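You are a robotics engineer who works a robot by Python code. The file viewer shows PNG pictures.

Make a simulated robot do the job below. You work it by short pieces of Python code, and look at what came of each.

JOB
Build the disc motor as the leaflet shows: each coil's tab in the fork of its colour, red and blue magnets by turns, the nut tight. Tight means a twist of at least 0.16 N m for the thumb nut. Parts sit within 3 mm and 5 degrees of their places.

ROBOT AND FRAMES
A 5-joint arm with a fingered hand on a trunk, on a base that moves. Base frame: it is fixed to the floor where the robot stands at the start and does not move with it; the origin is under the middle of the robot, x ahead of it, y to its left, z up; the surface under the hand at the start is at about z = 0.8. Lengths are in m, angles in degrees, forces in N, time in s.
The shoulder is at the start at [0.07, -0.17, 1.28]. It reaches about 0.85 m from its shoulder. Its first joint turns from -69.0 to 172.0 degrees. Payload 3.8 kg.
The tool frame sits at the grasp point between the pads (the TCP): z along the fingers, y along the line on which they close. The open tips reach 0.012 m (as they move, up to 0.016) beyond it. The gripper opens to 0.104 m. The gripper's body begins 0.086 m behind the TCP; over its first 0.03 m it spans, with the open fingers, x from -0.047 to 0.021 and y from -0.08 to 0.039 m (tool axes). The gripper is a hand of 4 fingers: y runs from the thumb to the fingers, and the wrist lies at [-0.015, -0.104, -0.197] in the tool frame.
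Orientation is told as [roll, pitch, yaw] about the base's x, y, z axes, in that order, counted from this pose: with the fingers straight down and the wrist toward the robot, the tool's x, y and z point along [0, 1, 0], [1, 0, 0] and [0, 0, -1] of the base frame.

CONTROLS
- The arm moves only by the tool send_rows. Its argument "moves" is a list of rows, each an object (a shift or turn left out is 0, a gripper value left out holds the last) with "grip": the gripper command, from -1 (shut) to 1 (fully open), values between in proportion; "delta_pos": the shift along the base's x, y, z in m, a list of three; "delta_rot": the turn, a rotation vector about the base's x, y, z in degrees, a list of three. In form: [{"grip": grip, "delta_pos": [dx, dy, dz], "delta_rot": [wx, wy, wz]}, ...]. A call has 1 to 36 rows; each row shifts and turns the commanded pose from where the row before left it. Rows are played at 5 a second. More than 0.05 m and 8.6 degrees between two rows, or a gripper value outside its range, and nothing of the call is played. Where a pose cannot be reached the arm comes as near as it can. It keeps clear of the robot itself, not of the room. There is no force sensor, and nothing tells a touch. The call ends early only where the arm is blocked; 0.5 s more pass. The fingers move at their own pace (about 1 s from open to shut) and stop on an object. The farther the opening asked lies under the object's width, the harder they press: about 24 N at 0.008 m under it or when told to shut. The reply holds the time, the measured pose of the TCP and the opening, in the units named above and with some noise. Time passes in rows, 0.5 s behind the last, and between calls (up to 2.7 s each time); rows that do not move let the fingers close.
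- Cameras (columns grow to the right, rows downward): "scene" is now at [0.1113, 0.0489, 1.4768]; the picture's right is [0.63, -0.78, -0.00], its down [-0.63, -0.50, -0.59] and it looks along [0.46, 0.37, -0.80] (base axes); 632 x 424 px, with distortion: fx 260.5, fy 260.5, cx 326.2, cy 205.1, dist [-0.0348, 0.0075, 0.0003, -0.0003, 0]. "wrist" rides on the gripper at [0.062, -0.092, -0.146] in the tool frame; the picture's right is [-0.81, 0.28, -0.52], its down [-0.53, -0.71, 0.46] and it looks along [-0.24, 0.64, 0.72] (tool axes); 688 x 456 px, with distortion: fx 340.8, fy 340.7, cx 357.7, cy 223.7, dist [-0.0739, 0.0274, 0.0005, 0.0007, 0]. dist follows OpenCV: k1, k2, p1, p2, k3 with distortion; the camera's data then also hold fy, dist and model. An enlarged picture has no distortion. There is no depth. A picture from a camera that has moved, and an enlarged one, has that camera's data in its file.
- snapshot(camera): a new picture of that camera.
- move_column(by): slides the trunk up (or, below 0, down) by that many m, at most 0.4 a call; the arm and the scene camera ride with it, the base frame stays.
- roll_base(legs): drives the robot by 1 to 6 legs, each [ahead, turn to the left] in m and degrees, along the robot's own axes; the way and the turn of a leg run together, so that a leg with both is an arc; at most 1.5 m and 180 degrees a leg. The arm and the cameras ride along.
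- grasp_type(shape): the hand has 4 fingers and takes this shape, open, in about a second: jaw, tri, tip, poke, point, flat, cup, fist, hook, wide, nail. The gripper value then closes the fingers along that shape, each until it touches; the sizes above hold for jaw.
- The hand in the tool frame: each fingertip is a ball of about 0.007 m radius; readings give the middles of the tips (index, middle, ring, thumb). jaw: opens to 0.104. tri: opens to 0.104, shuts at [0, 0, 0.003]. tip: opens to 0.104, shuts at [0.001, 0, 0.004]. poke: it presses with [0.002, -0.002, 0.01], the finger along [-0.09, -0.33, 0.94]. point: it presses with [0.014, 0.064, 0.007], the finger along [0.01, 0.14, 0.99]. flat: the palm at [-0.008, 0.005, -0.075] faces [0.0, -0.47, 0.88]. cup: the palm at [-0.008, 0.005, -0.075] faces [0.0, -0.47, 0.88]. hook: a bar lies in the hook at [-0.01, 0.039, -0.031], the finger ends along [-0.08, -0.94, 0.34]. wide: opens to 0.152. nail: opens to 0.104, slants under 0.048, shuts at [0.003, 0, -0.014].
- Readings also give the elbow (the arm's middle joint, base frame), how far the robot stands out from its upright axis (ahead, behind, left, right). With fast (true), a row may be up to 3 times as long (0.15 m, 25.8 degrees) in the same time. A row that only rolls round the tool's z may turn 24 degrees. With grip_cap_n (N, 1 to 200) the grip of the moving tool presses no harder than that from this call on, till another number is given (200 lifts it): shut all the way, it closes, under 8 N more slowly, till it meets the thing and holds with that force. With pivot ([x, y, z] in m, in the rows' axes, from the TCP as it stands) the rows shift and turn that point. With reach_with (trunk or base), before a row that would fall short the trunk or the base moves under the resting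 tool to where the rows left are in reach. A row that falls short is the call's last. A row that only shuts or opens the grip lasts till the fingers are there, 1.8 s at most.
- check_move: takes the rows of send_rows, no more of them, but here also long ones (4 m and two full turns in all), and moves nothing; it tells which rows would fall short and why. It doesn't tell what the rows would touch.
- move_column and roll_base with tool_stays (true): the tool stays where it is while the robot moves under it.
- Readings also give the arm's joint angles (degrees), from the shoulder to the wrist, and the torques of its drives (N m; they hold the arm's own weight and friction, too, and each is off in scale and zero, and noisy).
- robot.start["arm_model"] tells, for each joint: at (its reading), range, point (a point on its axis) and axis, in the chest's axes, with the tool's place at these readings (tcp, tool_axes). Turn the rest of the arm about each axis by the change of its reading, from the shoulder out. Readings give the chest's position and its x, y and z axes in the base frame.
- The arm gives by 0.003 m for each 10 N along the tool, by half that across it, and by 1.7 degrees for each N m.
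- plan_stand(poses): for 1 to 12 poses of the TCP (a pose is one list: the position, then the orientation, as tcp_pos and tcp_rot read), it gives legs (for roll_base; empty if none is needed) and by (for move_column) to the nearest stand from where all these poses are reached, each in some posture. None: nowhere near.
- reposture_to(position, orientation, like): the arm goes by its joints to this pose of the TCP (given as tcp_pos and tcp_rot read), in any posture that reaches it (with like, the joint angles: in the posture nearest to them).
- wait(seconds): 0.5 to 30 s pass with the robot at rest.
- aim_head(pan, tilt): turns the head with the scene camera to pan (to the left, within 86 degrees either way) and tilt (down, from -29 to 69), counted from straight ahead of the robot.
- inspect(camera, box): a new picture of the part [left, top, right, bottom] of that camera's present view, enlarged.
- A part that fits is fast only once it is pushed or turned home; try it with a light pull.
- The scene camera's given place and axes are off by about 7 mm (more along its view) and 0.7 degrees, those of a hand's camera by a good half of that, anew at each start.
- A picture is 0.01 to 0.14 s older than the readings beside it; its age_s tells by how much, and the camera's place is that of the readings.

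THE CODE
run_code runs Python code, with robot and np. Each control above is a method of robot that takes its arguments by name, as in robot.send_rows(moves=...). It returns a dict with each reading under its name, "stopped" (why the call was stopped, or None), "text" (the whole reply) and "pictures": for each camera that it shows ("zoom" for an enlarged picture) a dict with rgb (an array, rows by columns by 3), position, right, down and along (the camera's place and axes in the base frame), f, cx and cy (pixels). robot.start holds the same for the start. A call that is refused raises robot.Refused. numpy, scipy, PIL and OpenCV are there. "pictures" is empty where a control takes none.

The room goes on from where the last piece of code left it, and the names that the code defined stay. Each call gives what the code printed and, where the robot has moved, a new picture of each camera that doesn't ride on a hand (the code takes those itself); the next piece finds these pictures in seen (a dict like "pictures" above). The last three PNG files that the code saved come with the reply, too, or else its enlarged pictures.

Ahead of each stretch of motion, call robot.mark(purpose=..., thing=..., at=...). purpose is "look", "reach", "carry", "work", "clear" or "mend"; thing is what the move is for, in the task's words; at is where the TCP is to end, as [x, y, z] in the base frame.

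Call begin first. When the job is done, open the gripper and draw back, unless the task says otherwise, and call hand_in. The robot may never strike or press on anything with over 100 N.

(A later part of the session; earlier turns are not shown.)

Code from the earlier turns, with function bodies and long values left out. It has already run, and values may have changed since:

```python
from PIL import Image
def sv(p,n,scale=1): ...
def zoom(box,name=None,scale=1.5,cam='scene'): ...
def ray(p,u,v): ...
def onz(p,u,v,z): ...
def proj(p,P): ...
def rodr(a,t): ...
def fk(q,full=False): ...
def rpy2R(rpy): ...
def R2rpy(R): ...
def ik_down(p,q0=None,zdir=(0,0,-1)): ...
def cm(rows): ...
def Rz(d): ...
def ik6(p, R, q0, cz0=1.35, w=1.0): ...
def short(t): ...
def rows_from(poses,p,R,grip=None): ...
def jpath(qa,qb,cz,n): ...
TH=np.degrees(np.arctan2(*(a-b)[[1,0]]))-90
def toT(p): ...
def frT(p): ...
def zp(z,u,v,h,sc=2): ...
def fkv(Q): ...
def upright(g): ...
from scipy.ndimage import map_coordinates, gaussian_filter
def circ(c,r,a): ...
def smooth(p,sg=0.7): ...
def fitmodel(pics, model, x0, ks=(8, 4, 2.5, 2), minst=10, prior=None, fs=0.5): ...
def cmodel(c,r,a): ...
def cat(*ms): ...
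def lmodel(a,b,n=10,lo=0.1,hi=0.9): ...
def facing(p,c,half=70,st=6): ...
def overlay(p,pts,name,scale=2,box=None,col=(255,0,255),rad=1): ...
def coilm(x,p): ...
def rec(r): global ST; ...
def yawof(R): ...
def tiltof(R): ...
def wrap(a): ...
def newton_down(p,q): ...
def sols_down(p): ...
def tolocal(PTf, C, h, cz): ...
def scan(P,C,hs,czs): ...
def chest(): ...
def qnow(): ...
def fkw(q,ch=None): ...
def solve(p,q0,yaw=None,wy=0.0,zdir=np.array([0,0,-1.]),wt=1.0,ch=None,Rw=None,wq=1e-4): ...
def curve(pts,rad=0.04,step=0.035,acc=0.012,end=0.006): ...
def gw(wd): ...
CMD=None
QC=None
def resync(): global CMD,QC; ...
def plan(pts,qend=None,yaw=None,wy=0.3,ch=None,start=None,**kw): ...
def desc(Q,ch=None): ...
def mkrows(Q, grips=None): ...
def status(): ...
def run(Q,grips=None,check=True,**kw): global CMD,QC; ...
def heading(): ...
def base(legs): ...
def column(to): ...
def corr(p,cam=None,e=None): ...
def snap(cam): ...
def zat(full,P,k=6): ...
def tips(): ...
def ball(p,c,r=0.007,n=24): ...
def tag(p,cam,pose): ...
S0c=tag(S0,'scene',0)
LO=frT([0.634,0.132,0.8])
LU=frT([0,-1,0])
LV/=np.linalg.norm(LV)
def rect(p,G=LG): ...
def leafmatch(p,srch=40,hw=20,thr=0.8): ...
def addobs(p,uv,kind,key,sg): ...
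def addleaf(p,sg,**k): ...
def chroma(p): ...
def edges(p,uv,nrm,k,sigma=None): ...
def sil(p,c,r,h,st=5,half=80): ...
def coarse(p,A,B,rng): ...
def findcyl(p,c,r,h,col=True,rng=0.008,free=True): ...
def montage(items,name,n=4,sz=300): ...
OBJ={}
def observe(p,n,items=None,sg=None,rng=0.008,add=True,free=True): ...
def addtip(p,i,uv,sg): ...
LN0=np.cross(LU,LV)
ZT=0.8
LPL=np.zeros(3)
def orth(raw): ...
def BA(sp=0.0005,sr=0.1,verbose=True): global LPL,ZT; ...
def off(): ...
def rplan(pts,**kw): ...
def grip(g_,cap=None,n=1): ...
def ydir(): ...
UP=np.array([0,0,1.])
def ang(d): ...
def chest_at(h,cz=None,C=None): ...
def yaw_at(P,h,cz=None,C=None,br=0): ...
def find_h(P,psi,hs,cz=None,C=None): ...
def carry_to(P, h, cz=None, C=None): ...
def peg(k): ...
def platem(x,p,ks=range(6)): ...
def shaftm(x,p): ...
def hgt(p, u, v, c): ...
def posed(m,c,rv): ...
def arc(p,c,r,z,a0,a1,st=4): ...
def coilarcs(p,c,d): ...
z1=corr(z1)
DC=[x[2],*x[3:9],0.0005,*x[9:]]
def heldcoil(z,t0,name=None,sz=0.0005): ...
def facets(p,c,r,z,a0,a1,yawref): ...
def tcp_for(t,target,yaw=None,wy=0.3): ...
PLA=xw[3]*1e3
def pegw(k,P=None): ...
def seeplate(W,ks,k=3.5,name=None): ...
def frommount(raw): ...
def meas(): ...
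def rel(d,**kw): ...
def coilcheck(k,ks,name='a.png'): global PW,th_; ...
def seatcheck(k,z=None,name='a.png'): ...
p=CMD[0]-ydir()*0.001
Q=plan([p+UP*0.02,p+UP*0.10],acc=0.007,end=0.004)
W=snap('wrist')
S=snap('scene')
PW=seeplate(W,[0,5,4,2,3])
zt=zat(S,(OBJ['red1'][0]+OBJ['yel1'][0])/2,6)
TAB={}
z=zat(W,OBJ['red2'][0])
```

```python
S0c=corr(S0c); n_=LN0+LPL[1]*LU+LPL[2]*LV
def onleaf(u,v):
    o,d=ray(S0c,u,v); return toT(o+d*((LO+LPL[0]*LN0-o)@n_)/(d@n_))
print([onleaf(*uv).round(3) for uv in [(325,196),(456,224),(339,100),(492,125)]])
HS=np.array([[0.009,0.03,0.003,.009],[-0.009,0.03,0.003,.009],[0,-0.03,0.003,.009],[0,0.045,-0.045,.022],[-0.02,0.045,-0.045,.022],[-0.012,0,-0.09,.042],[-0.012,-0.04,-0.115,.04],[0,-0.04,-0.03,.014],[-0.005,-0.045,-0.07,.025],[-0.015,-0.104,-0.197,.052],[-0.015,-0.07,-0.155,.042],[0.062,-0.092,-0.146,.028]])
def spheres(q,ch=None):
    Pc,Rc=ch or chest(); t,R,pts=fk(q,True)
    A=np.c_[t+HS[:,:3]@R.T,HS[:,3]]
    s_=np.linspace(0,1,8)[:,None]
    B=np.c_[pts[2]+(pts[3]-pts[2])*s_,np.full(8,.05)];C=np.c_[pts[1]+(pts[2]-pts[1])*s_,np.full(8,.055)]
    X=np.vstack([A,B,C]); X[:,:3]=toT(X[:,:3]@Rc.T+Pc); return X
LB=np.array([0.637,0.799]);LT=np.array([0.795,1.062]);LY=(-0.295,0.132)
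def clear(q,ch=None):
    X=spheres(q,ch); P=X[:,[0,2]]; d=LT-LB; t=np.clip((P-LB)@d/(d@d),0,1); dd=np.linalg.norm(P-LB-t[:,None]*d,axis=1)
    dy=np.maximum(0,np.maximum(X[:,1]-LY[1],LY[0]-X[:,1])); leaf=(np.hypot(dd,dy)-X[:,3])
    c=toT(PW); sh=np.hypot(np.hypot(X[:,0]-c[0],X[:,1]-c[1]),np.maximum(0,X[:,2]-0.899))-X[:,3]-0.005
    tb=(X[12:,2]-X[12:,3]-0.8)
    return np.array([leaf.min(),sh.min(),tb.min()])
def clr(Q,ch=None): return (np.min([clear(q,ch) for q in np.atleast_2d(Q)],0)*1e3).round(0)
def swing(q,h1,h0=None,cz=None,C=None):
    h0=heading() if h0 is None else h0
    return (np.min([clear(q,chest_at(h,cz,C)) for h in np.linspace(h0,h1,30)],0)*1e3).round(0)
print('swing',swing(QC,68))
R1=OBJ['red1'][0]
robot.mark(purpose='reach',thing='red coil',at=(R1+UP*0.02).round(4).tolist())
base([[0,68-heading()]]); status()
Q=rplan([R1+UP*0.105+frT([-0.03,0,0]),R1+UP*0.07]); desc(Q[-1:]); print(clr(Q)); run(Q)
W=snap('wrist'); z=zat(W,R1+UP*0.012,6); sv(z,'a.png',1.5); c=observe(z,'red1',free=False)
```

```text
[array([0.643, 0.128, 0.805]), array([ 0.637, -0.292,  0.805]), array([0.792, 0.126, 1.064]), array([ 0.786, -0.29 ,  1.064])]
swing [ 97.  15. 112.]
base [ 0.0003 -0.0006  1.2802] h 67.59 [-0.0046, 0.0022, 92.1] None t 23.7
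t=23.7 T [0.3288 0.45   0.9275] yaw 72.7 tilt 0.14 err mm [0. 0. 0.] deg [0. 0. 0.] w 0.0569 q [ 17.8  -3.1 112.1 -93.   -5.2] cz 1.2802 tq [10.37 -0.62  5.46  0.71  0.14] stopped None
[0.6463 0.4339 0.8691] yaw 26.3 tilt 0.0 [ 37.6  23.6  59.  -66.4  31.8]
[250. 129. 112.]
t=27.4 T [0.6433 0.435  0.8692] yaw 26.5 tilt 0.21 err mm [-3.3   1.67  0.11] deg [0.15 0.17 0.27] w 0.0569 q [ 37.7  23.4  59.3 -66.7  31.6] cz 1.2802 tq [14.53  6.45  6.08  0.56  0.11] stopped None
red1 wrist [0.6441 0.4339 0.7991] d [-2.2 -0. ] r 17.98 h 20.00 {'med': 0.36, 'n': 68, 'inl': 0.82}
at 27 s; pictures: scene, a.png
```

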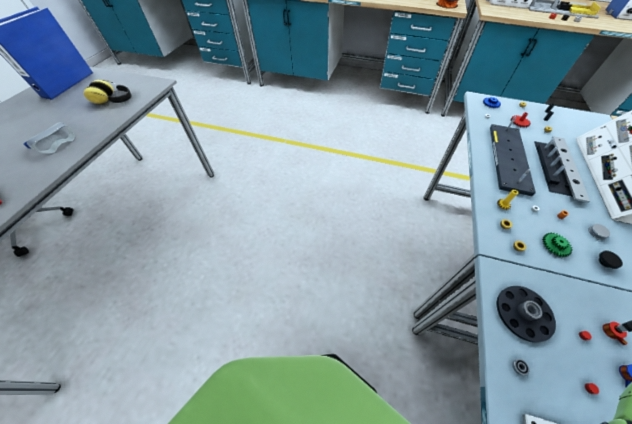

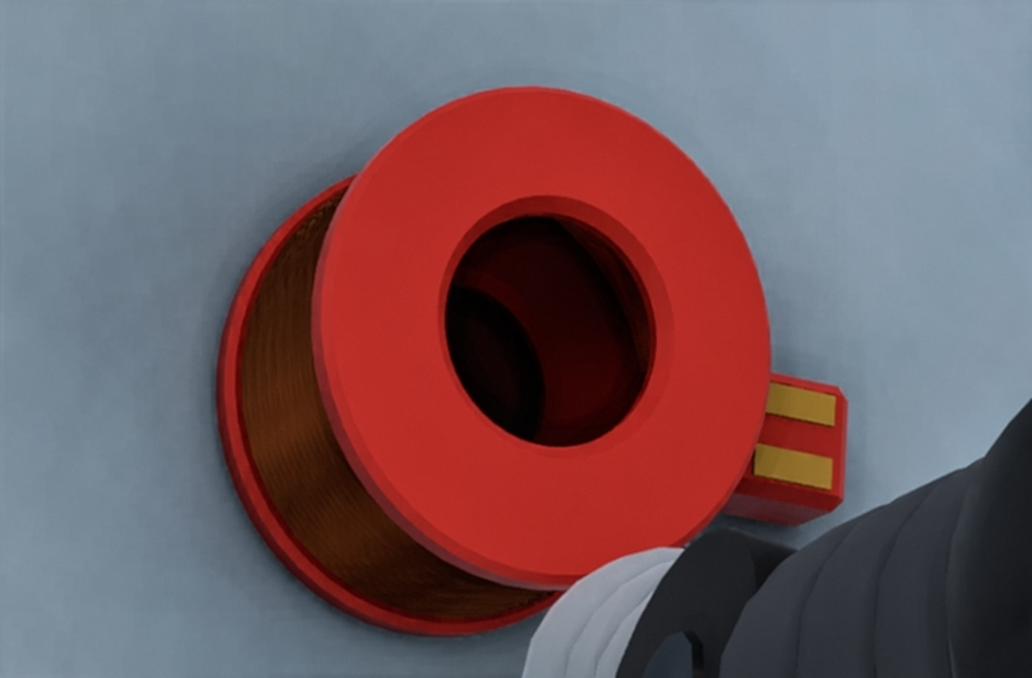

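```python
def tabm(c,th,ht=0.008,r0=0.0255,r1=0.0303):
    R=Rz(TH+th); P=lambda r,l: c+R@[r,l,ht]
    return cat(*[lmodel(P(r0,l),P(r1,l),8) for l in (-0.0037,-0.00125,0.00125,0.0037)])
def findtab(z,c,th0,rng=8):
    im=smooth(z); best=[]
    for th in np.arange(th0-rng,th0+rng,0.2):
        A,B=tabm(c,th); uv=proj(z,A);tg=proj(z,B)-uv;tg/=np.linalg.norm(tg,axis=1)[:,None];nr=np.c_[-tg[:,1],tg[:,0]]
        f=lambda X: np.stack([map_coordinates(im[...,k],[X[:,1],X[:,0]],order=1,mode='nearest') for k in range(3)],1)
        d=(f(uv+nr*1.5)-f(uv-nr*1.5)).reshape(4,8,3).mean(1); sc=np.linalg.norm(d[0]-d[1]+d[2]-d[3])*min(1,np.linalg.norm(d,axis=1).min()/np.linalg.norm(d,axis=1).mean()+0.3)
        best.append((sc,th))
    return max(best)[1]
tb=findtab(z,c,TAB['red1']); print(tb)
overlay(z,tabm(c,tb)[0],'a.png',box='auto',rad=3)
def pick(c,hz,cap,yo=0.0012,thing='',wait=False):
    G=c+UP*hz; t=np.array([0.0003,-yo,0]); G=tcp_for(t,G)
    ph,Rh=meas(); mid=G.copy(); mid[2]=min(ph[2]-0.005,G[2]+0.03)
    Q=rplan([mid,G],step=0.02,acc=0.006,end=0.004); run(Q)
    if not wait: grip(-1,cap=cap)
pick(c,0.0195,15)
Pg,Rg=meas(); W=snap('wrist'); zh=zat(W,Pg-UP*0.012,4); th_=heldcoil(zh,np.array([-0.0005,-0.0012,0.0192]),'b.png',0.0002)
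S=snap('scene'); print([toT(onz(S,u,v,0)).round(2) for u,v in [(58,387),(212,175),(22,250)]],[toT(onz(S,u,v,0.75)).round(2) for u,v in [(175,83),(0,228)]])
```

```text
-47.189829728866826
t=29.0 T [0.647  0.4332 0.8178] yaw 28.6 tilt 0.31 err mm [-1.64  0.59 -0.68] deg [-0.13  0.28  0.11] w 0.0569 q [ 38.   22.3  48.6 -55.7  29.9] cz 1.2802 tq [14.91  6.56  5.87  0.63  0.08] stopped None
t=30.7 T [0.6471 0.4329 0.8177] yaw 28.5 tilt 0.31 err mm [-1.51  0.32 -0.78] deg [-0.14  0.28  0.07] w 0.0261 q [ 37.9  22.3  48.6 -55.8  30. ] cz 1.2802 tq [14.72  6.58  6.02  0.78  0.08] stopped None
tips [[0.0091, 0.0176, 0.0043], [-0.0096, 0.0172, 0.0028], [0.0002, -0.0237, 0.0027]]
tool [ 1.29 -2.22 18.4 ] tilt(table axes) [-0.53  0.31] {'med': 0.11, 'n': 137, 'inl': 0.96}
[array([-1.22, -0.22,  0.  ]), array([-1.23,  1.2 ,  0.  ]), array([-2.07,  0.28,  0.  ])] [array([-1.17,  1.2 ,  0.75]), array([-1.17,  0.24,  0.75])]
at 31 s; pictures: scene, a.png, b.png
```

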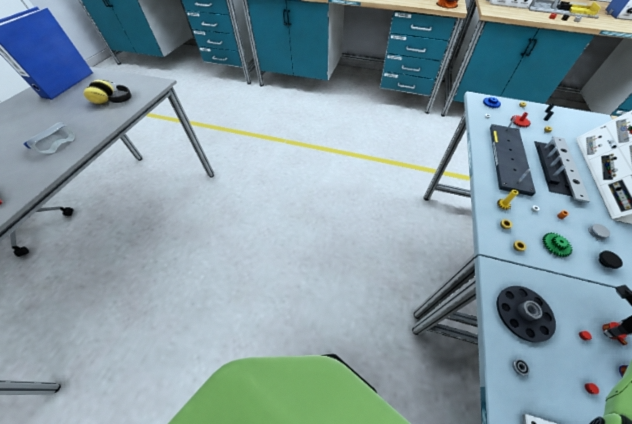

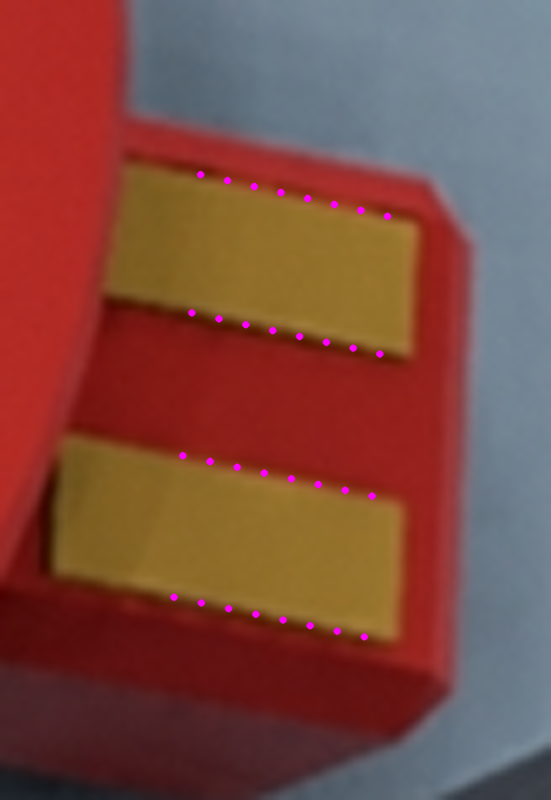

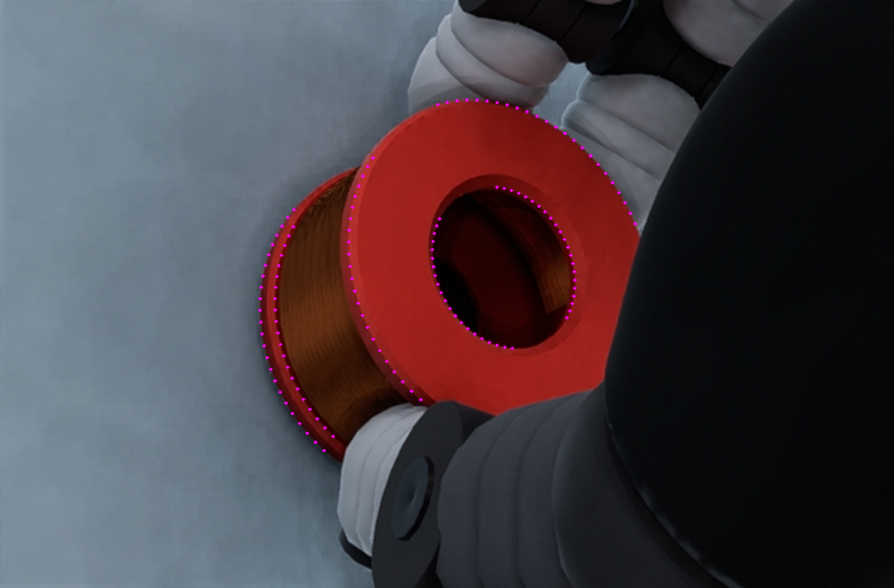

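```python
m=lambda x,p: tabm(c,x[0]*1000,x[1],0.0235,0.031)
x,info=fitmodel(z,m,[tb/1000,0.008],ks=(3,2,2)); print(x[0]*1000,x[1],info)
TAB['red1']=-47.0
psi=yawof(Rg)-TH+(-90+PLA-TAB['red1']); print('psi',psi)
Pp=pegw(2)+UP*0.0185
h=find_h(Pp+UP*0.004,psi,np.arange(50,60,1.)); print(h)
ch=chest_at(h); q=yaw_at(Pp+UP*0.004,h)[1]
for dz in (0,0.01,0.02,0.03,0.05,0.07,0.10):
    for wy in (0.05,0.3):
        q=solve(Pp+UP*dz,q,yaw=psi+TH,wy=wy,ch=ch); print(dz,wy,end=' '); desc([q],ch)
```

```text
-46.59525000878991 0.007108302889592652 {'med': 0.2, 'n': 30, 'inl': 1.0}
psi -14.260827041311053
56.65978567335069
0 0.05 [0.5069 0.0512 0.8312] yaw -12.3 tilt 0.0 [-22.5  40.6 124.  -93.7  87.7]
0 0.3 [0.5069 0.0512 0.8312] yaw -13.9 tilt 0.3 [-21.9  40.1 123.8 -94.8  88.4]
0.01 0.05 [0.5069 0.0512 0.8412] yaw -16.9 tilt 0.0 [-20.4  40.  125.  -99.   89.9]
0.01 0.3 [0.5069 0.0512 0.8412] yaw -14.8 tilt 0.3 [-21.3  40.6 125.3 -97.4  89. ]
0.02 0.05 [0.5069 0.0512 0.8512] yaw -21.6 tilt 0.1 [ -18.2   39.4  125.7 -104.2   92.1]
0.02 0.3 [0.5069 0.0512 0.8512] yaw -15.8 tilt 0.9 [ -20.6   41.1  126.7 -100.1   89.5]
0.03 0.05 [0.5069 0.0512 0.8612] yaw -26.2 tilt 0.2 [ -15.9   38.9  126.2 -109.4   94.2]
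0.03 0.3 [0.5069 0.0512 0.8612] yaw -16.9 tilt 1.5 [ -19.8   41.4  128.1 -102.8   90. ]
0.05 0.05 [0.5069 0.0512 0.8812] yaw -27.4 tilt 1.4 [ -14.4   39.8  128.8 -114.    94.5]
0.05 0.3 [0.5069 0.0512 0.8812] yaw -19.1 tilt 2.7 [ -17.8   42.   130.6 -108.4   90.5]
0.07 0.05 [0.5069 0.0512 0.9012] yaw -22.3 tilt 3.6 [ -15.6   42.5  132.9 -114.    92.1]
0.07 0.3 [0.5069 0.0512 0.9012] yaw -21.2 tilt 3.7 [ -15.5   42.5  132.8 -114.    90.6]
0.1 0.05 [0.5069 0.0512 0.9312] yaw -15.6 tilt 7.4 [ -17.5   47.1  138.6 -114.    90.1]
0.1 0.3 [0.5069 0.0512 0.9312] yaw -15.4 tilt 7.4 [ -17.5   47.1  138.6 -114.    89.9]
at 31 s; pictures: none, as the robot has not moved
```

```python
TAB['red1']=-46.6
psi=yawof(Rg)-TH+(-90+PLA-TAB['red1']); h=find_h(Pp+UP*0.005,psi,np.arange(50,60,1.)); print(psi,h)
robot.mark(purpose='carry',thing='red coil',at=Pp.round(4).tolist())
Q=rplan([Pg+UP*0.05,Pg+UP*0.07+frT([-0.03,-0.02,0])],acc=0.008,end=0.005); print(clr(Q),swing(Q[-1],h)); run(Q)
base([[0,h-heading()]]); status()
Hv=pegw(2)+UP*0.0185
Q=rplan([Hv+UP*0.095+frT([0.06,0.07,0]),Hv+UP*0.095,Hv+UP*0.036],yaw=psi+TH,wy=0.15,rad=0.03); desc(Q); print(clr(Q)); run(Q)
W=snap('wrist'); sv(W,'w.png',1.5)
```

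```text
-14.660827041311052 56.63225698080984
[234. 121. 170.] [110. 102. 176.]
t=32.6 T [0.6178 0.4126 0.8888] yaw 24.5 tilt 0.10 err mm [-0.9   0.09  0.28] deg [ 0.  -0.1  0.2] w 0.0234 q [ 30.9  24.3  74.9 -76.6  35.8] cz 1.2802 tq [13.44  6.59  5.97  0.6   0.07] stopped None
base [ 0.001  -0.0005  1.2791] h 56.78 [0.0002, 0.0033, 81.3] None t 33.9
t=33.9 T [0.6838 0.291  0.8883] yaw 13.4 tilt 0.27 err mm [0. 0. 0.] deg [0. 0. 0.] w 0.0232 q [ 31.1  24.2  74.6 -76.7  36.1] cz 1.2791 tq [14.07  7.8   6.04  0.59  0.04] stopped None
[0.6805 0.2862 0.8894] yaw 13.1 tilt 0.0 [ 30.1  24.6  76.5 -77.8  36.7]
[0.6705 0.2718 0.8926] yaw 11.0 tilt 0.0 [ 27.2  25.6  81.6 -81.1  39.6]
[0.654  0.2477 0.898 ] yaw 7.3 tilt 0.1 [ 22.8  27.3  89.4 -86.4  44.6]
[0.6347 0.2197 0.9042] yaw 2.6 tilt 0.2 [ 18.   29.5  97.5 -92.4  50.7]
[0.6154 0.1916 0.9105] yaw -2.7 tilt 0.3 [ 13.6  31.8 104.7 -98.4  57.3]
[0.5961 0.1635 0.9167] yaw -8.7 tilt 0.6 [   9.5   34.   111.2 -104.7   64.4]
[0.5766 0.1355 0.9228] yaw -15.4 tilt 1.0 [   5.9   36.1  117.  -111.3   72. ]
[0.5556 0.1082 0.9259] yaw -17.2 tilt 2.9 [  -0.2   38.8  124.  -114.    77.4]
[0.5332 0.0818 0.9262] yaw -16.2 tilt 5.2 [  -8.1   42.3  131.  -114.    82.5]
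[0.5119 0.057  0.9187] yaw -17.6 tilt 5.7 [ -15.2   44.6  135.4 -114.    89. ]
[0.5069 0.0512 0.8909] yaw -24.1 tilt 2.7 [ -15.2   41.3  131.2 -114.    92.7]
[0.5069 0.0512 0.8731] yaw -23.6 tilt 1.5 [ -16.4   40.4  128.8 -110.3   92.9]
[0.5069 0.0512 0.8672] yaw -22.5 tilt 1.3 [ -17.2   40.3  128.2 -108.3   92.5]
[ 50.  11. 150.]
t=37.4 T [0.506  0.0511 0.8678] yaw -22.6 tilt 1.16 err mm [ 0.11 -0.8  -0.18] deg [ 0.11  0.02 -0.12] w 0.0234 q [ -17.1   40.3  128.2 -108.5   92.4] cz 1.2799 tq [ 2.85  9.49  4.85 -0.02  0.12] stopped None
at 37 s; pictures: scene, w.png
```

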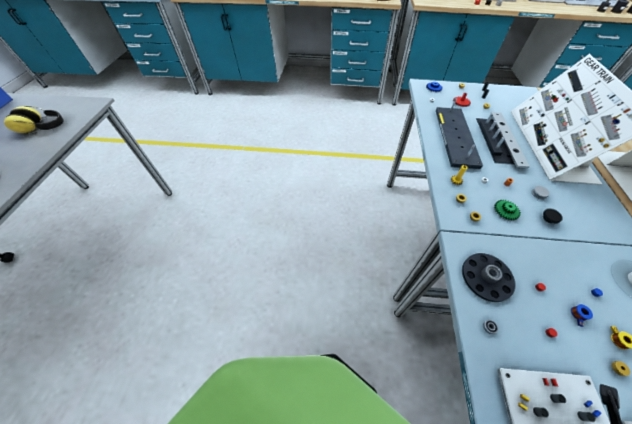

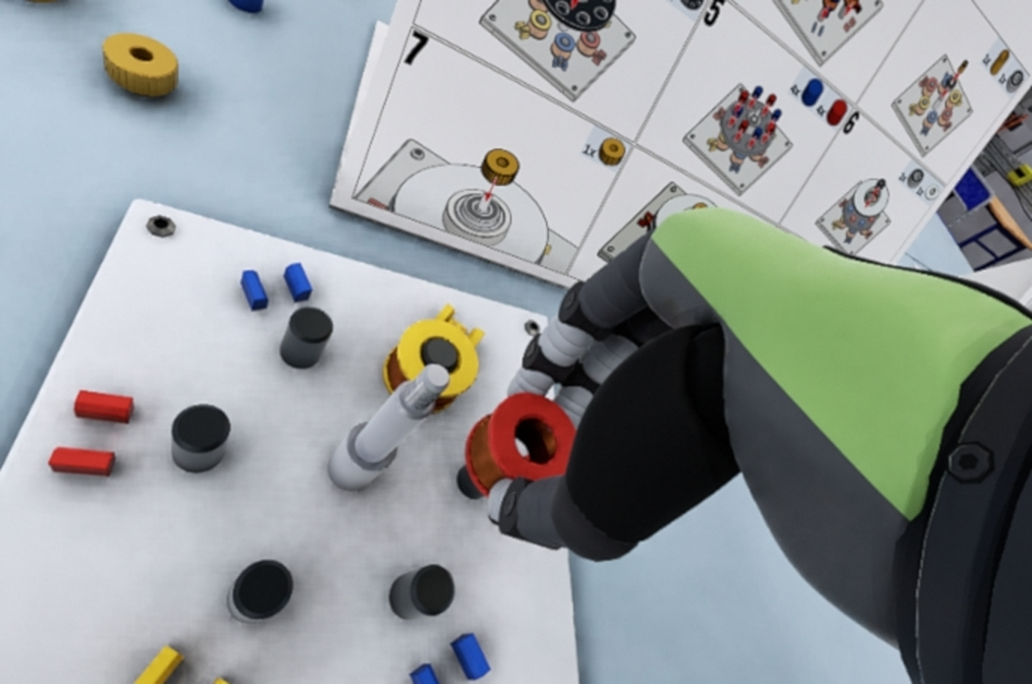

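```python
def solvet(t,target,q,**kw):
    for i in range(3): q=solve(target-fkw(q)[1]@t,q,**kw)
    return q
def insertQ(t,e,dzs,yaw=None,wy=0.3,**kw):
    # e: where the part's foot is now relative to its seat (from the camera); dzs: heights over the seat to pass
    seat=CMD[0]+CMD[1]@t-e; Q=[];q=QC
    yoff=0 if yaw is None else 0.5*wrap(yawof(meas()[1])-yawof(CMD[1]))
    for i,dz in enumerate(dzs):
        w_=wy[i] if isinstance(wy,(list,tuple)) else wy
        q=solvet(t,seat+UP*dz,q,yaw=None if yaw is None else yaw+TH-yoff,wy=w_ if yaw is not None else 0,**kw); Q.append(q)
    return np.array(Q)
addleaf(W,0.002)
e=coilcheck(2,[0,5,4,3])
Q=insertQ(th_,e,[0.032,0.027,0.023,0.019,0.015,0.012],yaw=psi,wy=[.15,.15,.18,.2,.25,.3]); desc(Q); run(Q)
e=coilcheck(2,[0,5,4,3],'b.png')
```

```text
plate [0.5064 0.1008 0.812 ] {'med': 0.22, 'n': 168, 'inl': 0.92}
tool [ 0.73 -1.9  18.44] tilt(table axes) [-1.56  0.56] {'med': 0.15, 'n': 123, 'inl': 0.93}
coil - peg mm [-1.77  3.58 37.33]
[0.5076 0.0484 0.8627] yaw -22.6 tilt 1.3 [ -18.    40.6  127.4 -107.    93.2]
[0.5077 0.0484 0.8577] yaw -21.4 tilt 1.2 [ -18.8   40.6  126.9 -105.2   92.7]
[0.5078 0.0484 0.8537] yaw -19.3 tilt 1.1 [ -19.8   41.   126.6 -102.9   91.9]
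[0.5078 0.0484 0.8497] yaw -18.1 tilt 1.0 [ -20.5   41.1  126.3 -101.2   91.3]
[0.5079 0.0484 0.8457] yaw -16.6 tilt 0.9 [-21.2  41.2 125.9 -99.3  90.7]
[0.5079 0.0485 0.8427] yaw -15.8 tilt 0.8 [-21.6  41.2 125.5 -98.2  90.3]
t=39.0 T [0.509  0.0481 0.8444] yaw -15.7 tilt 0.88 err mm [ 1.29 -0.78  1.52] deg [ 0.01 -0.06  0.08] w 0.0234 q [-21.8  41.5 125.8 -98.2  90.6] cz 1.2799 tq [ 1.17  9.23  3.28 -0.33  0.04] stopped None
plate [0.5075 0.1015 0.8123] {'med': 0.87, 'n': 167, 'inl': 0.57}
tool [ 1.55 -2.18 18.38] tilt(table axes) [0.97 0.05] {'med': 0.11, 'n': 128, 'inl': 0.98}
coil - peg mm [-0.03  0.56 13.66]
at 39 s; pictures: scene, a.png, b.png
```

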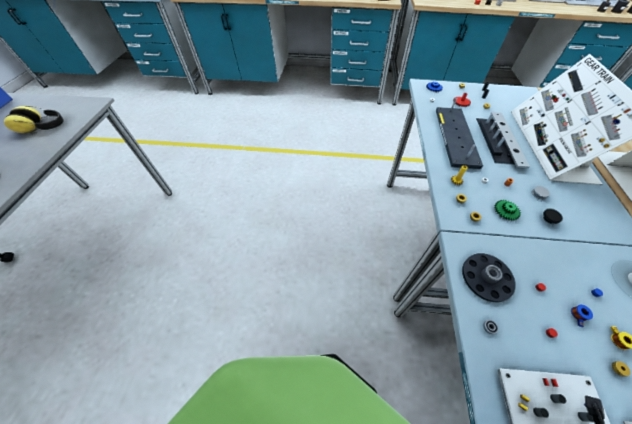

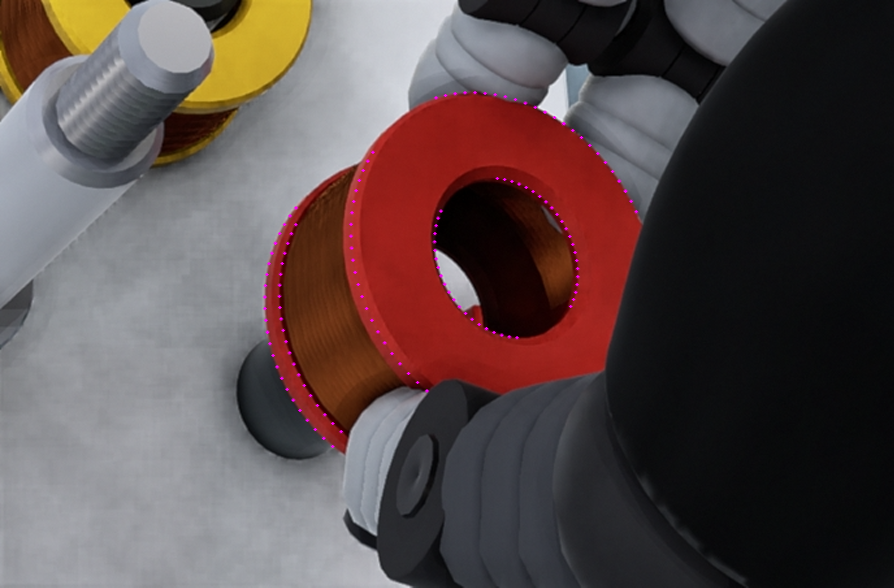

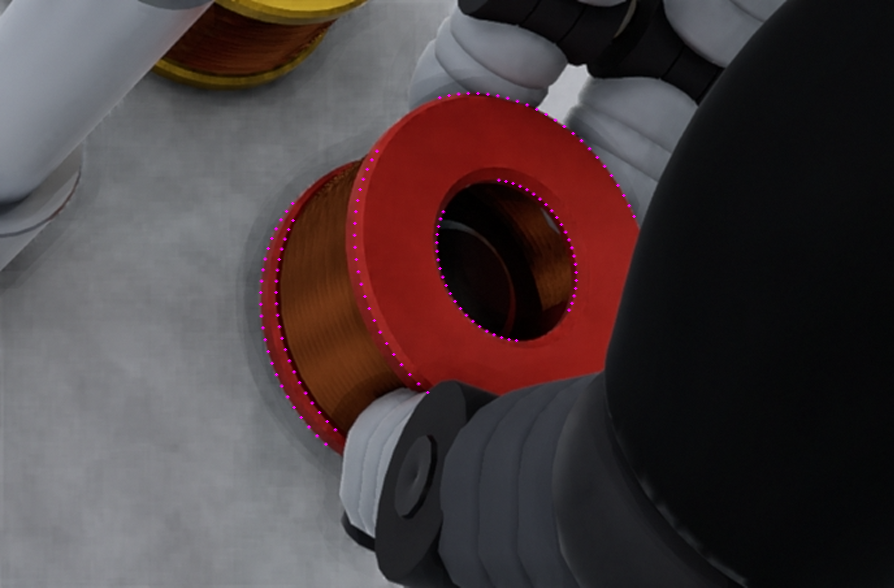

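```python
def seatQ(t,dzs,yaw,wy=0.3,lat=(0,0,0)):
    return insertQ(t,np.array(lat)+UP*dzs[0],dzs[1:],yaw,wy)
Q=seatQ(th_,[0.0125,0.010,0.007,0.004,0.001,-0.0015],psi,0.4,frT([0,0.0003,0])); desc(Q[-1:]); run(Q)
e=coilcheck(2,[0,5,4,3],'b.png'); seatcheck(2)
```

```text
[0.508  0.0485 0.8288] yaw -14.7 tilt 0.0 [-22.3  40.5 123.4 -94.7  89.6]
t=40.3 T [0.5076 0.0488 0.831 ] yaw -14.3 tilt 0.47 err mm [-0.28  0.47  2.1 ] deg [ 0.35 -0.29  0.36] w 0.0234 q [-22.7  41.  123.9 -94.4  90. ] cz 1.2796 tq [-0.19  7.49  1.99 -0.52 -0.1 ] stopped None
plate [0.5061 0.1023 0.8117] {'med': 0.4, 'n': 167, 'inl': 0.88}
tool [ 1.02 -1.61 18.21] tilt(table axes) [-0.81 -0.38] {'med': 0.22, 'n': 127, 'inl': 0.75}
coil - peg mm [ 0.11 -0.04  1.05]
coil above seat mm 0.87 across 0.17 peg off [0.01 0.04] r 0.006455839218420434 {'med': 0.56, 'n': 65, 'inl': 0.66} {'med': 0.09, 'n': 57, 'inl': 1.0}
at 40 s; pictures: scene, b.png, a.png
```

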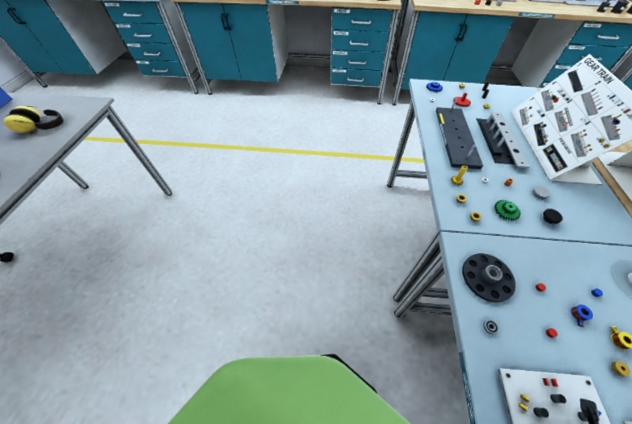

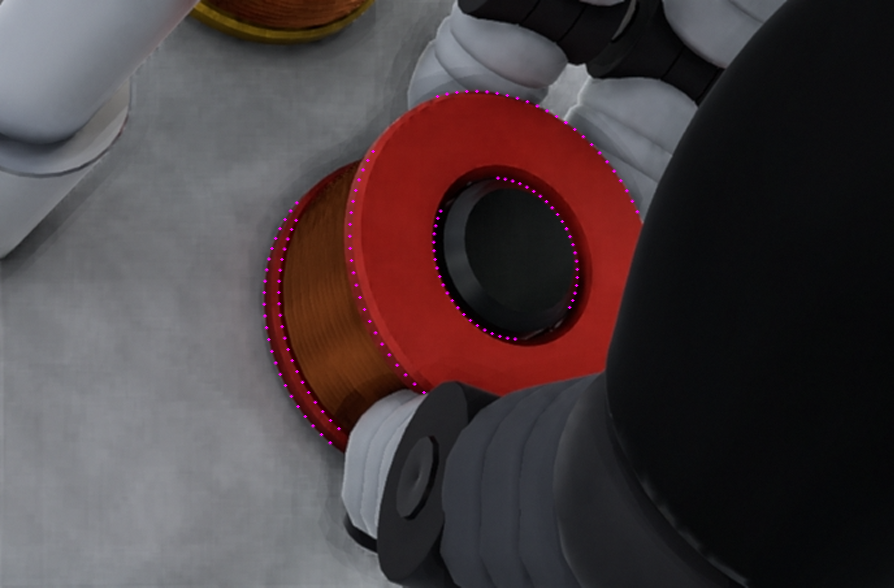

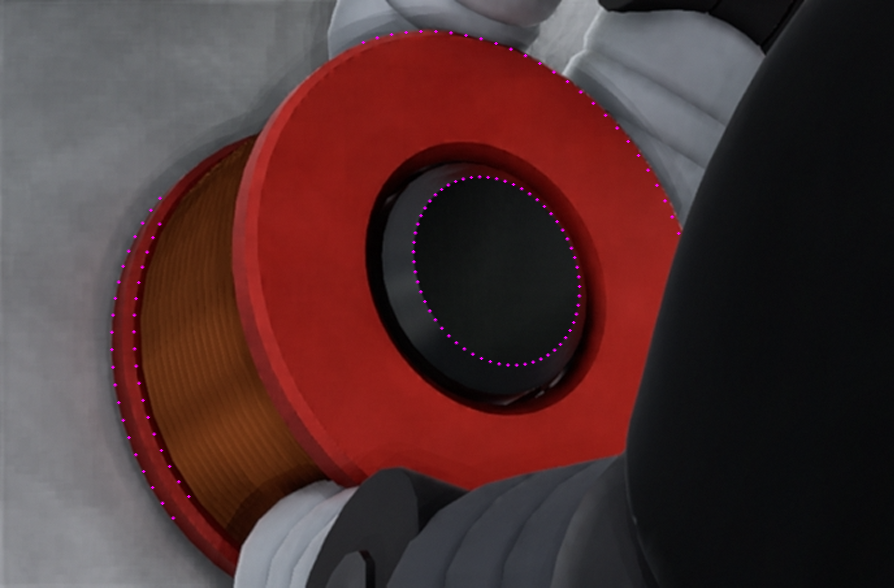

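```python
def release(wd,up,final,cap=None,back=0.001,wy=0.1):
    grip(gw(wd)); p=CMD[0]-ydir()*back
    Q=plan([p+UP*0.02]+[p+u for u in up],acc=0.007,end=0.004,yaw=yawof(CMD[1]),wy=wy)
    zs=np.array([fkw(q)[0][2] for q in Q])-p[2]; g_=[gw(wd+(final-wd)*np.clip((z-0.025)/max(0.02,zs[-1]-0.025),0,1)) for z in zs]
    print('clear',clr(Q)); run(Q,g_)
robot.mark(purpose='clear',thing='red coil',at=(pegw(2)+UP*0.115).round(4).tolist())
release(0.039,[UP*0.10],0.058)
W=snap('wrist'); sv(zat(W,pegw(2)+UP*0.015,5),'a.png',1.3)
Y1=OBJ['yel1'][0]; h=find_h(Y1+UP*0.02,-15,range(60,84,2)); print(h,yaw_at(Y1+UP*0.02,h),swing(QC,h))
```

```text
t=41.5 T [0.5093 0.0458 0.8284] yaw -14.5 tilt 0.26 err mm [ 1.44 -2.49 -0.47] deg [ 0.16 -0.17  0.18] w 0.0389 q [-22.9  40.9 123.4 -94.   90. ] cz 1.2803 tq [2.47 8.75 4.79 0.11 0.06] stopped None
tips [[0.0089, 0.0273, 0.0038], [-0.0095, 0.0259, 0.0039], [0.0005, -0.0285, 0.0029]]
clear [ 92.  23. 167.]
t=44.0 T [0.5098 0.047  0.929 ] yaw -16.8 tilt 7.62 err mm [ 2.84 -1.69  0.14] deg [-0.13 -0.   -0.2 ] w 0.057 q [ -18.    47.7  138.1 -114.2   91.5] cz 1.2803 tq [ 2.59 10.12  3.98  0.12  0.1 ] stopped None
73.06866160332997 (np.float64(-14.909118883282929), array([ 25.89064435,  39.56897923,  53.52036756, -72.76287659,  72.23100702])) [143.  22. 199.]
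at 44 s; pictures: scene, a.png
```

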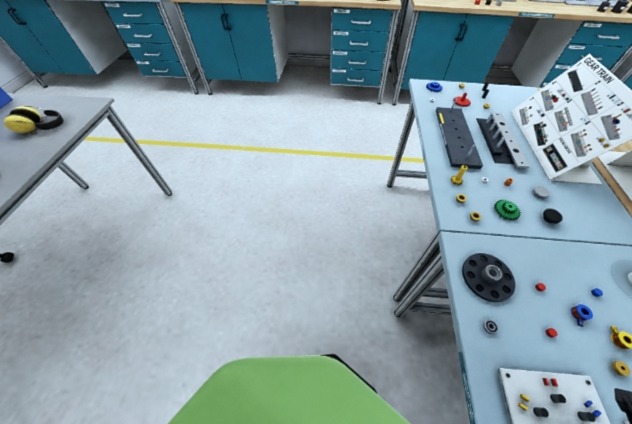

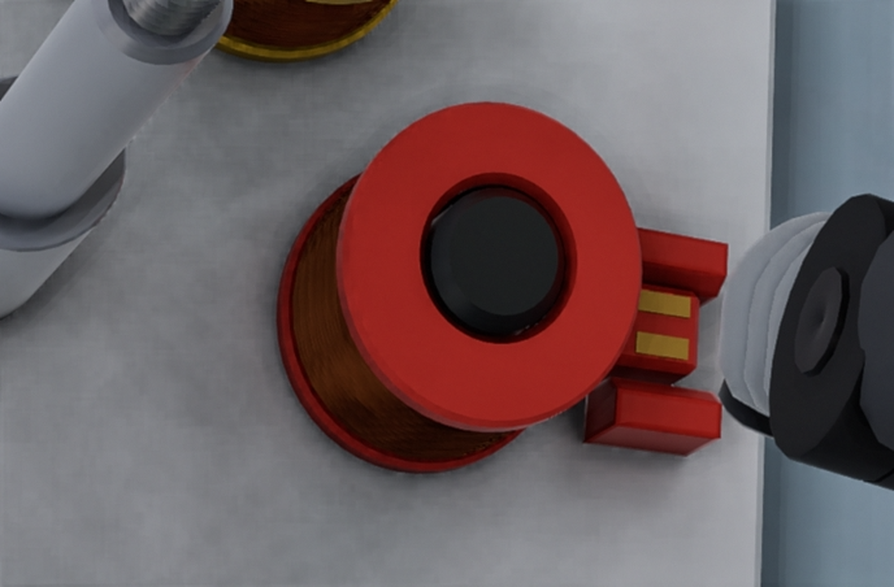

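```python
robot.mark(purpose='reach',thing='yellow coil',at=(Y1+UP*0.02).round(4).tolist())
base([[0,h-heading()]])
Q=rplan([Y1+UP*0.115+frT([-0.04,-0.01,0]),Y1+UP*0.07],yaw=yaw_at(Y1+UP*0.07,heading())[0]+TH,wy=0.1); desc(Q[-1:]); print(clr(Q)); run(Q)
r=rec(robot.aim_head(pan=-35,tilt=50)); 
W=snap('wrist'); sv(W,'w.png',1.5); z=zat(W,Y1+UP*0.012,5); c=observe(z,'yel1',free=False)
def gettab(z,c,th0,name='a.png'):
    global tabm
    tb=findtab(z,c,th0); m=lambda x,p: tabm(c,x[0]*1000,0.0072,0.0245,0.031)
    x,info=fitmodel(z,m,[tb/1000],ks=(4,2,2),minst=5); print('tab',tb,x[0]*1000,info); overlay(z,m(x,z)[0],name,1.3); return x[0]*1000
tabm.__defaults__=(0.0072,0.0255,0.0303)
TAB['yel1']=gettab(z,c,TAB['yel1'])
```

```text
base [-0.0007 -0.0001  1.2803] h 72.91 [0.0015, -0.0006, 97.6] None t 45.5
[0.7254 0.2847 0.8691] yaw -21.5 tilt 0.0 [ 28.1  41.4  59.7 -84.3  75.3]
[ 77.  68. 186.]
t=48.6 T [0.7253 0.2833 0.8668] yaw -21.7 tilt 0.28 err mm [-0.33 -1.18 -2.18] deg [-0.15  0.22 -0.15] w 0.0571 q [ 28.3  41.3  59.6 -84.7  75.1] cz 1.2803 tq [10.81 12.49  5.04  0.17  0.09] stopped None
yel1 wrist [0.7243 0.2844 0.7991] d [-1.2 -0.3] r 17.80 h 20.00 {'med': 0.4, 'n': 61, 'inl': 0.72}
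tab 92.55072493636814 92.4235881033135 {'med': 0.34, 'n': 32, 'inl': 0.91}
at 50 s; pictures: scene, w.png, a.png
```

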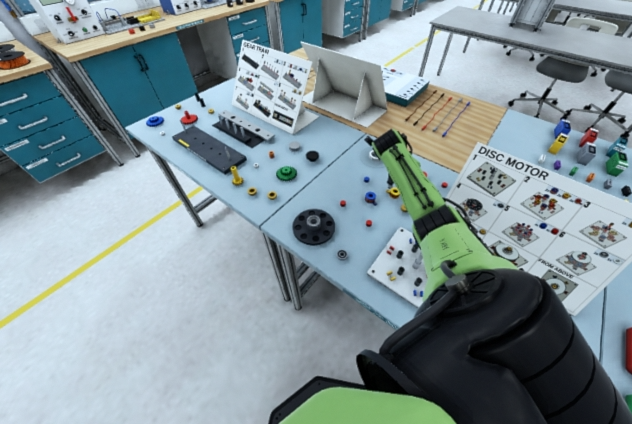

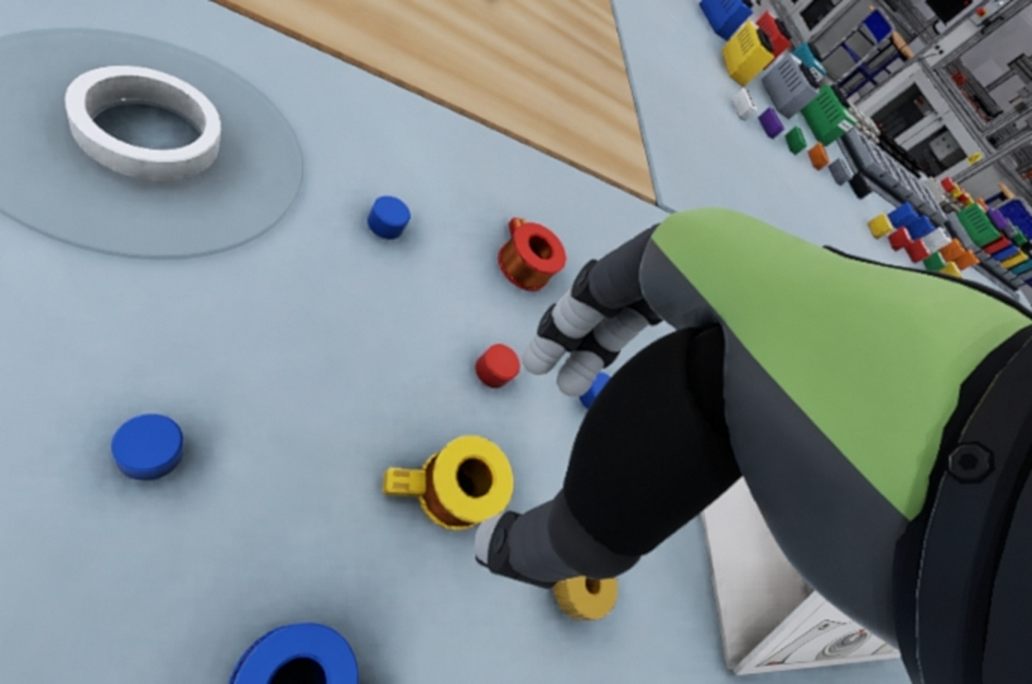

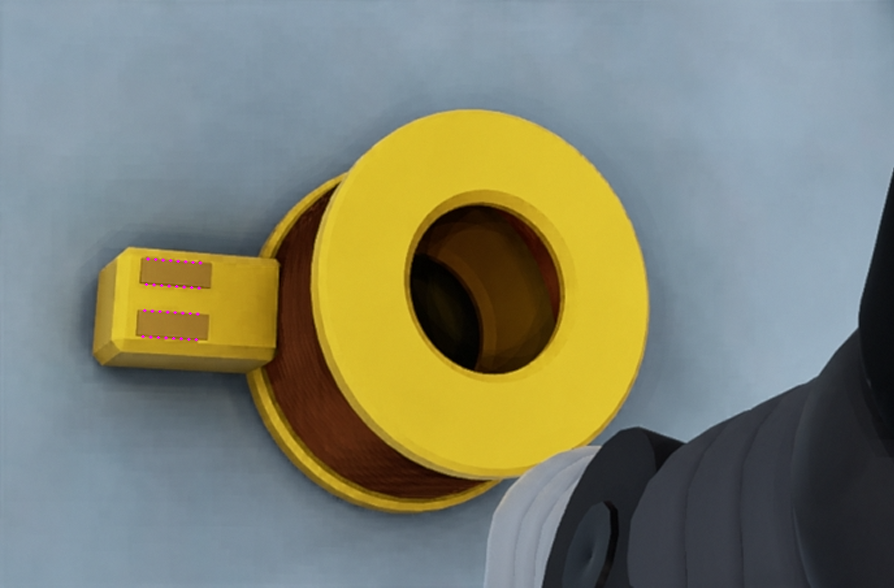

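```python
z=zat(W,OBJ['red2'][0]+UP*0.01,6); c2=observe(z,'red2',rng=0.005); TAB['red2']=gettab(z,c2,33,'b.png')
for n in ['mb1','mb2','mr3']: observe(zat(W,OBJ[n][0]),n,rng=0.005)
pick(c,0.0195,15)
Pg,Rg=meas(); W=snap('wrist'); zh=zat(W,Pg-UP*0.012+Rg[:,0]*0.008,3.5); th_=heldcoil(zh,np.array([0.0005,-0.0018,0.0188]),None,0.0002)
tb=gettab(zh,Pg+Rg@th_,TAB['yel1'])
```

```text
red2 wrist [0.8633 0.2463 0.7991] d [-2.5  0.1] r 17.69 h 21.00 {'med': 0.13, 'n': 66, 'inl': 0.95}
tab 25.0 24.68767775613204 {'med': 1.43, 'n': 21, 'inl': 0.43}
mb1 wrist [0.7236 0.4005 0.7991] d [-1.  -0.9] r 9.90 h 11.97 {'med': 0.15, 'n': 67, 'inl': 0.99}
mb2 wrist [0.8594 0.3323 0.7991] d [-1.8 -0.6] r 9.88 h 11.94 {'med': 0.1, 'n': 68, 'inl': 1.0}
mr3 wrist [0.7867 0.267  0.7991] d [-1.8 -0.2] r 9.88 h 11.94 {'med': 0.09, 'n': 68, 'inl': 1.0}
t=52.7 T [0.725  0.2856 0.8209] yaw -14.7 tilt 0.28 err mm [-0.46  0.61 -0.15] deg [-0.09  0.27 -0.09] w 0.0571 q [ 26.   39.3  54.2 -73.5  71.8] cz 1.2803 tq [11.46 11.56  5.19  0.2   0.1 ] stopped None
t=54.6 T [0.7247 0.286  0.8211] yaw -14.6 tilt 0.30 err mm [-0.74  1.09  0.1 ] deg [-0.08  0.29 -0.07] w 0.0264 q [ 26.   39.3  54.4 -73.6  71.8] cz 1.2803 tq [11.35 12.3   5.01  0.33  0.11] stopped None
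tips [[0.0101, 0.0187, 0.004], [-0.0087, 0.0197, 0.0043], [0.0008, -0.0229, 0.003]]
tool [-1.74 -0.71 19.29] tilt(table axes) [-2.51  3.82] {'med': 0.37, 'n': 116, 'inl': 0.74}
tab 89.62358810331358 89.4657056007929 {'med': 0.47, 'n': 32, 'inl': 0.88}
at 55 s; pictures: scene, b.png, a.png
```

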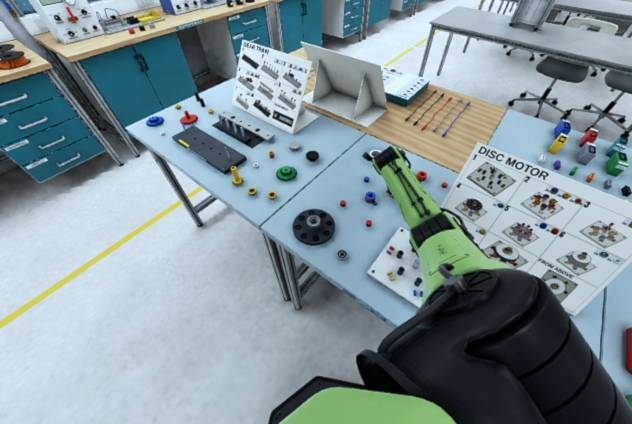

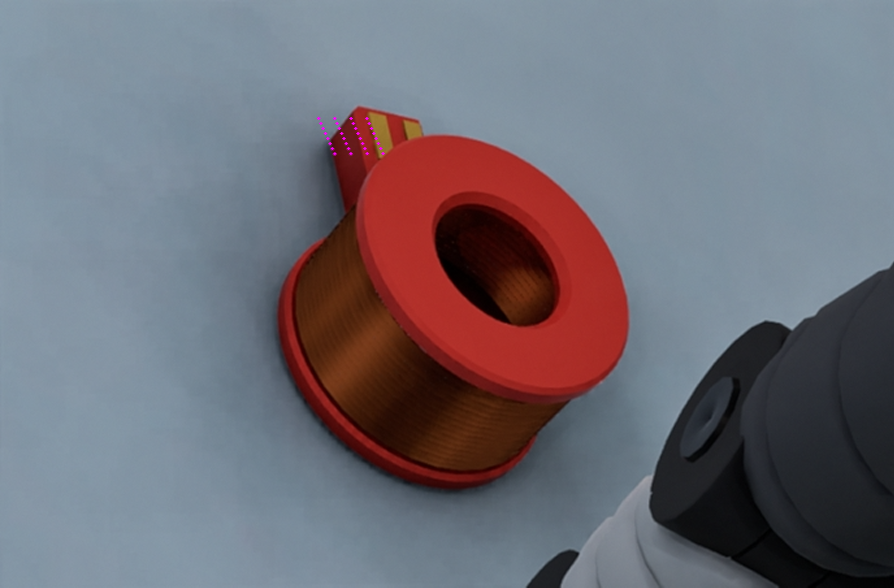

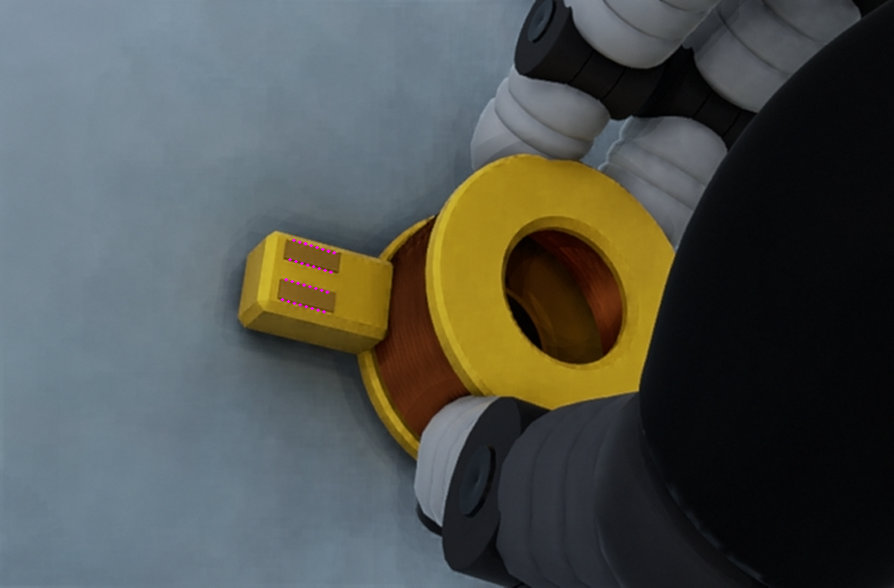

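```python
TAB['red2']=gettab(z,c2,11,None)
z1=corr(z1); c1=findcyl(z1,OBJ['yel2'][0],0.018,0.021)[0]
m=lambda x,p: posed(coilarcs(p,c1,[x[2],*x[3:9],0.0005,*x[9:]]),np.r_[x[:2],c1[2]],[0,0])
x,info=fitmodel(z1,m,[*c1[:2],DC[0],DC[1],0.0186,*DC[3:7],*DC[8:]],ks=(3,2.5,2),prior=lambda x:np.array([x[5]-x[7],x[6]-x[8]])*1e5); print((x[2:]*1e3).round(2),info)
DC=[x[2],*x[3:9],0.0005,*x[9:]]
def heldcoil(z,t0,name=None,sz=0.0005,tab=None):
    global TABH
    ph,Rh=meas(); ppm=z['f']/0.19
    A0=coilarcs(z,ph,DC)[0]; keep=np.ones(len(A0),bool)
    vis=tab is not None and abs(wrap(tab+TH-yawof(Rh)-130))<85
    if vis: keep=~((A0[:,2]<0.005)&(np.abs(wrap(np.degrees(np.arctan2(A0[:,1],A0[:,0]))-TH-tab))<32))
    def m(x,p):
        A,B=coilarcs(p,ph,DC); mm=(A[keep],B[keep])
        if len(x)>5: mm=cat(mm,tabm(np.zeros(3),x[5]*1000,0.0072,0.0245,0.031))
        return posed(mm,ph+Rh@x[:3],x[3:5]*30)
    d,sg=coarse(z,*m(np.r_[t0,0,0],z),0.004*ppm); top=ph+Rh@t0+UP*0.015; t0=Rh.T@(onz(z,*(proj(z,top)+d),top[2])-UP*0.015-ph)
    pr=lambda x:np.array([(x[2]-t0[2])/sz*3.0])
    x,info=fitmodel(z,m,[*t0,0,0],ks=(7,4,3,2),prior=pr)
    if vis:
        tb=findtab(z,ph+Rh@x[:3],tab); x,info=fitmodel(z,m,[*x,tb/1000],ks=(4,3,2),prior=pr,minst=6); TABH=x[5]*1000; print('tab %.1f'%TABH,end=' ')
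    print('tool',(x[:3]*1e3).round(2),'tilt(table axes)',toT(np.r_[np.degrees(x[3:5]*30),0]).round(2)[:2],info)
    if name: overlay(z,m(x,z)[0],name,1.3)
    return x[:3]
th_=heldcoil(zh,np.array([0.0,-0.001,0.0195]),'a.png',0.001,tab=92)
```

```text
tab 14.60000000000001 14.666617136009645 {'med': 0.43, 'n': 26, 'inl': 0.88}
[17.92 20.92 18.42  8.41 20.65  8.41 20.65 17.27  2.81] {'med': 0.09, 'n': 138, 'inl': 0.96}
tab 90.5 tool [-1.48 -0.17 19.88] tilt(table axes) [-0.88  2.57] {'med': 0.28, 'n': 138, 'inl': 0.83}
at 55 s; pictures: a.png
```

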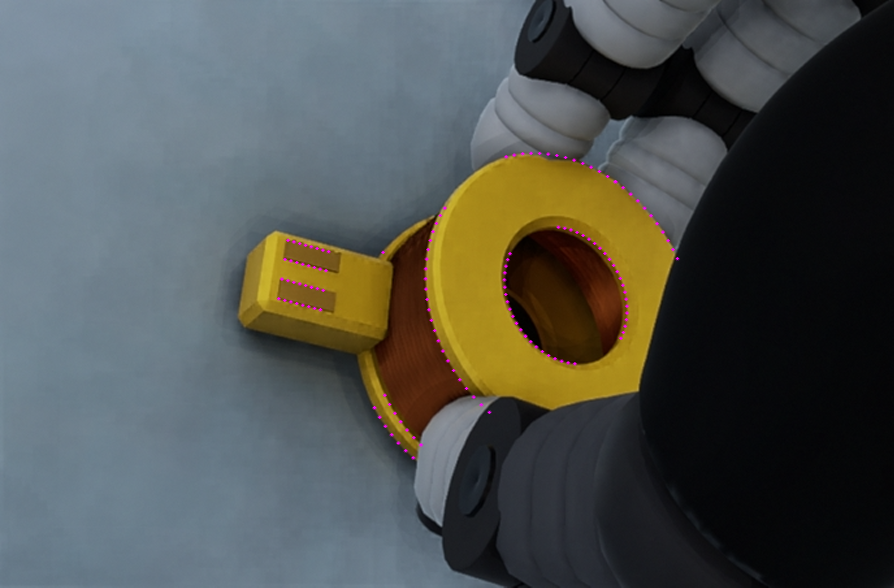

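```python
TABrel=91.3-(yawof(Rg)-TH)
psi=150+PLA-TABrel; Pp=pegw(4)+UP*0.0195; h=find_h(Pp+UP*0.005,psi,np.arange(12,34,2.)); print(psi,h,yaw_at(Pp,h))
robot.mark(purpose='carry',thing='yellow coil',at=Pp.round(4).tolist())
Hv=carry_to(Pp+UP*0.065,h)
Q=rplan([Pg+UP*0.075,Hv],acc=0.01,end=0.005,step=0.045,yaw=yaw_at(Pp+UP*0.065,h)[0]+TH+heading()-h,wy=0.05); desc(Q[::3]); print(clr(Q),swing(Q[-1],h))
```

```text
44.2506785860448 18.99262126988314 (np.float64(43.95482210894275), array([  2.58804541, -17.16793151, 108.33488402, -77.73588271, -29.32210708]))
[0.7255 0.2849 0.8259] yaw -15.4 tilt 0.0 [ 26.1  39.7  54.8 -74.3  72.3]
[0.7074 0.2902 0.892 ] yaw -23.0 tilt 0.2 [ 27.2  41.4  67.  -91.8  77. ]
[0.5814 0.327  0.896 ] yaw -1.2 tilt 0.2 [ 13.9  35.6  97.2 -99.1  68.9]
[0.4549 0.364  0.8961] yaw 32.7 tilt 0.1 [  6.6  24.7 115.3 -93.9  43.5]
[0.3284 0.401  0.8961] yaw 63.5 tilt 0.0 [  5.2   6.6 121.8 -90.6  10.9]
[0.2112 0.4352 0.8961] yaw 91.0 tilt 0.0 [  6.3 -12.3 119.5 -90.8 -20.7]
[0.169  0.4475 0.8961] yaw 101.4 tilt 0.0 [  7.3 -18.5 116.7 -91.6 -31.6]
[100. 103.  90.] [164.  31. 110.]
at 55 s; pictures: none, as the robot has not moved
```

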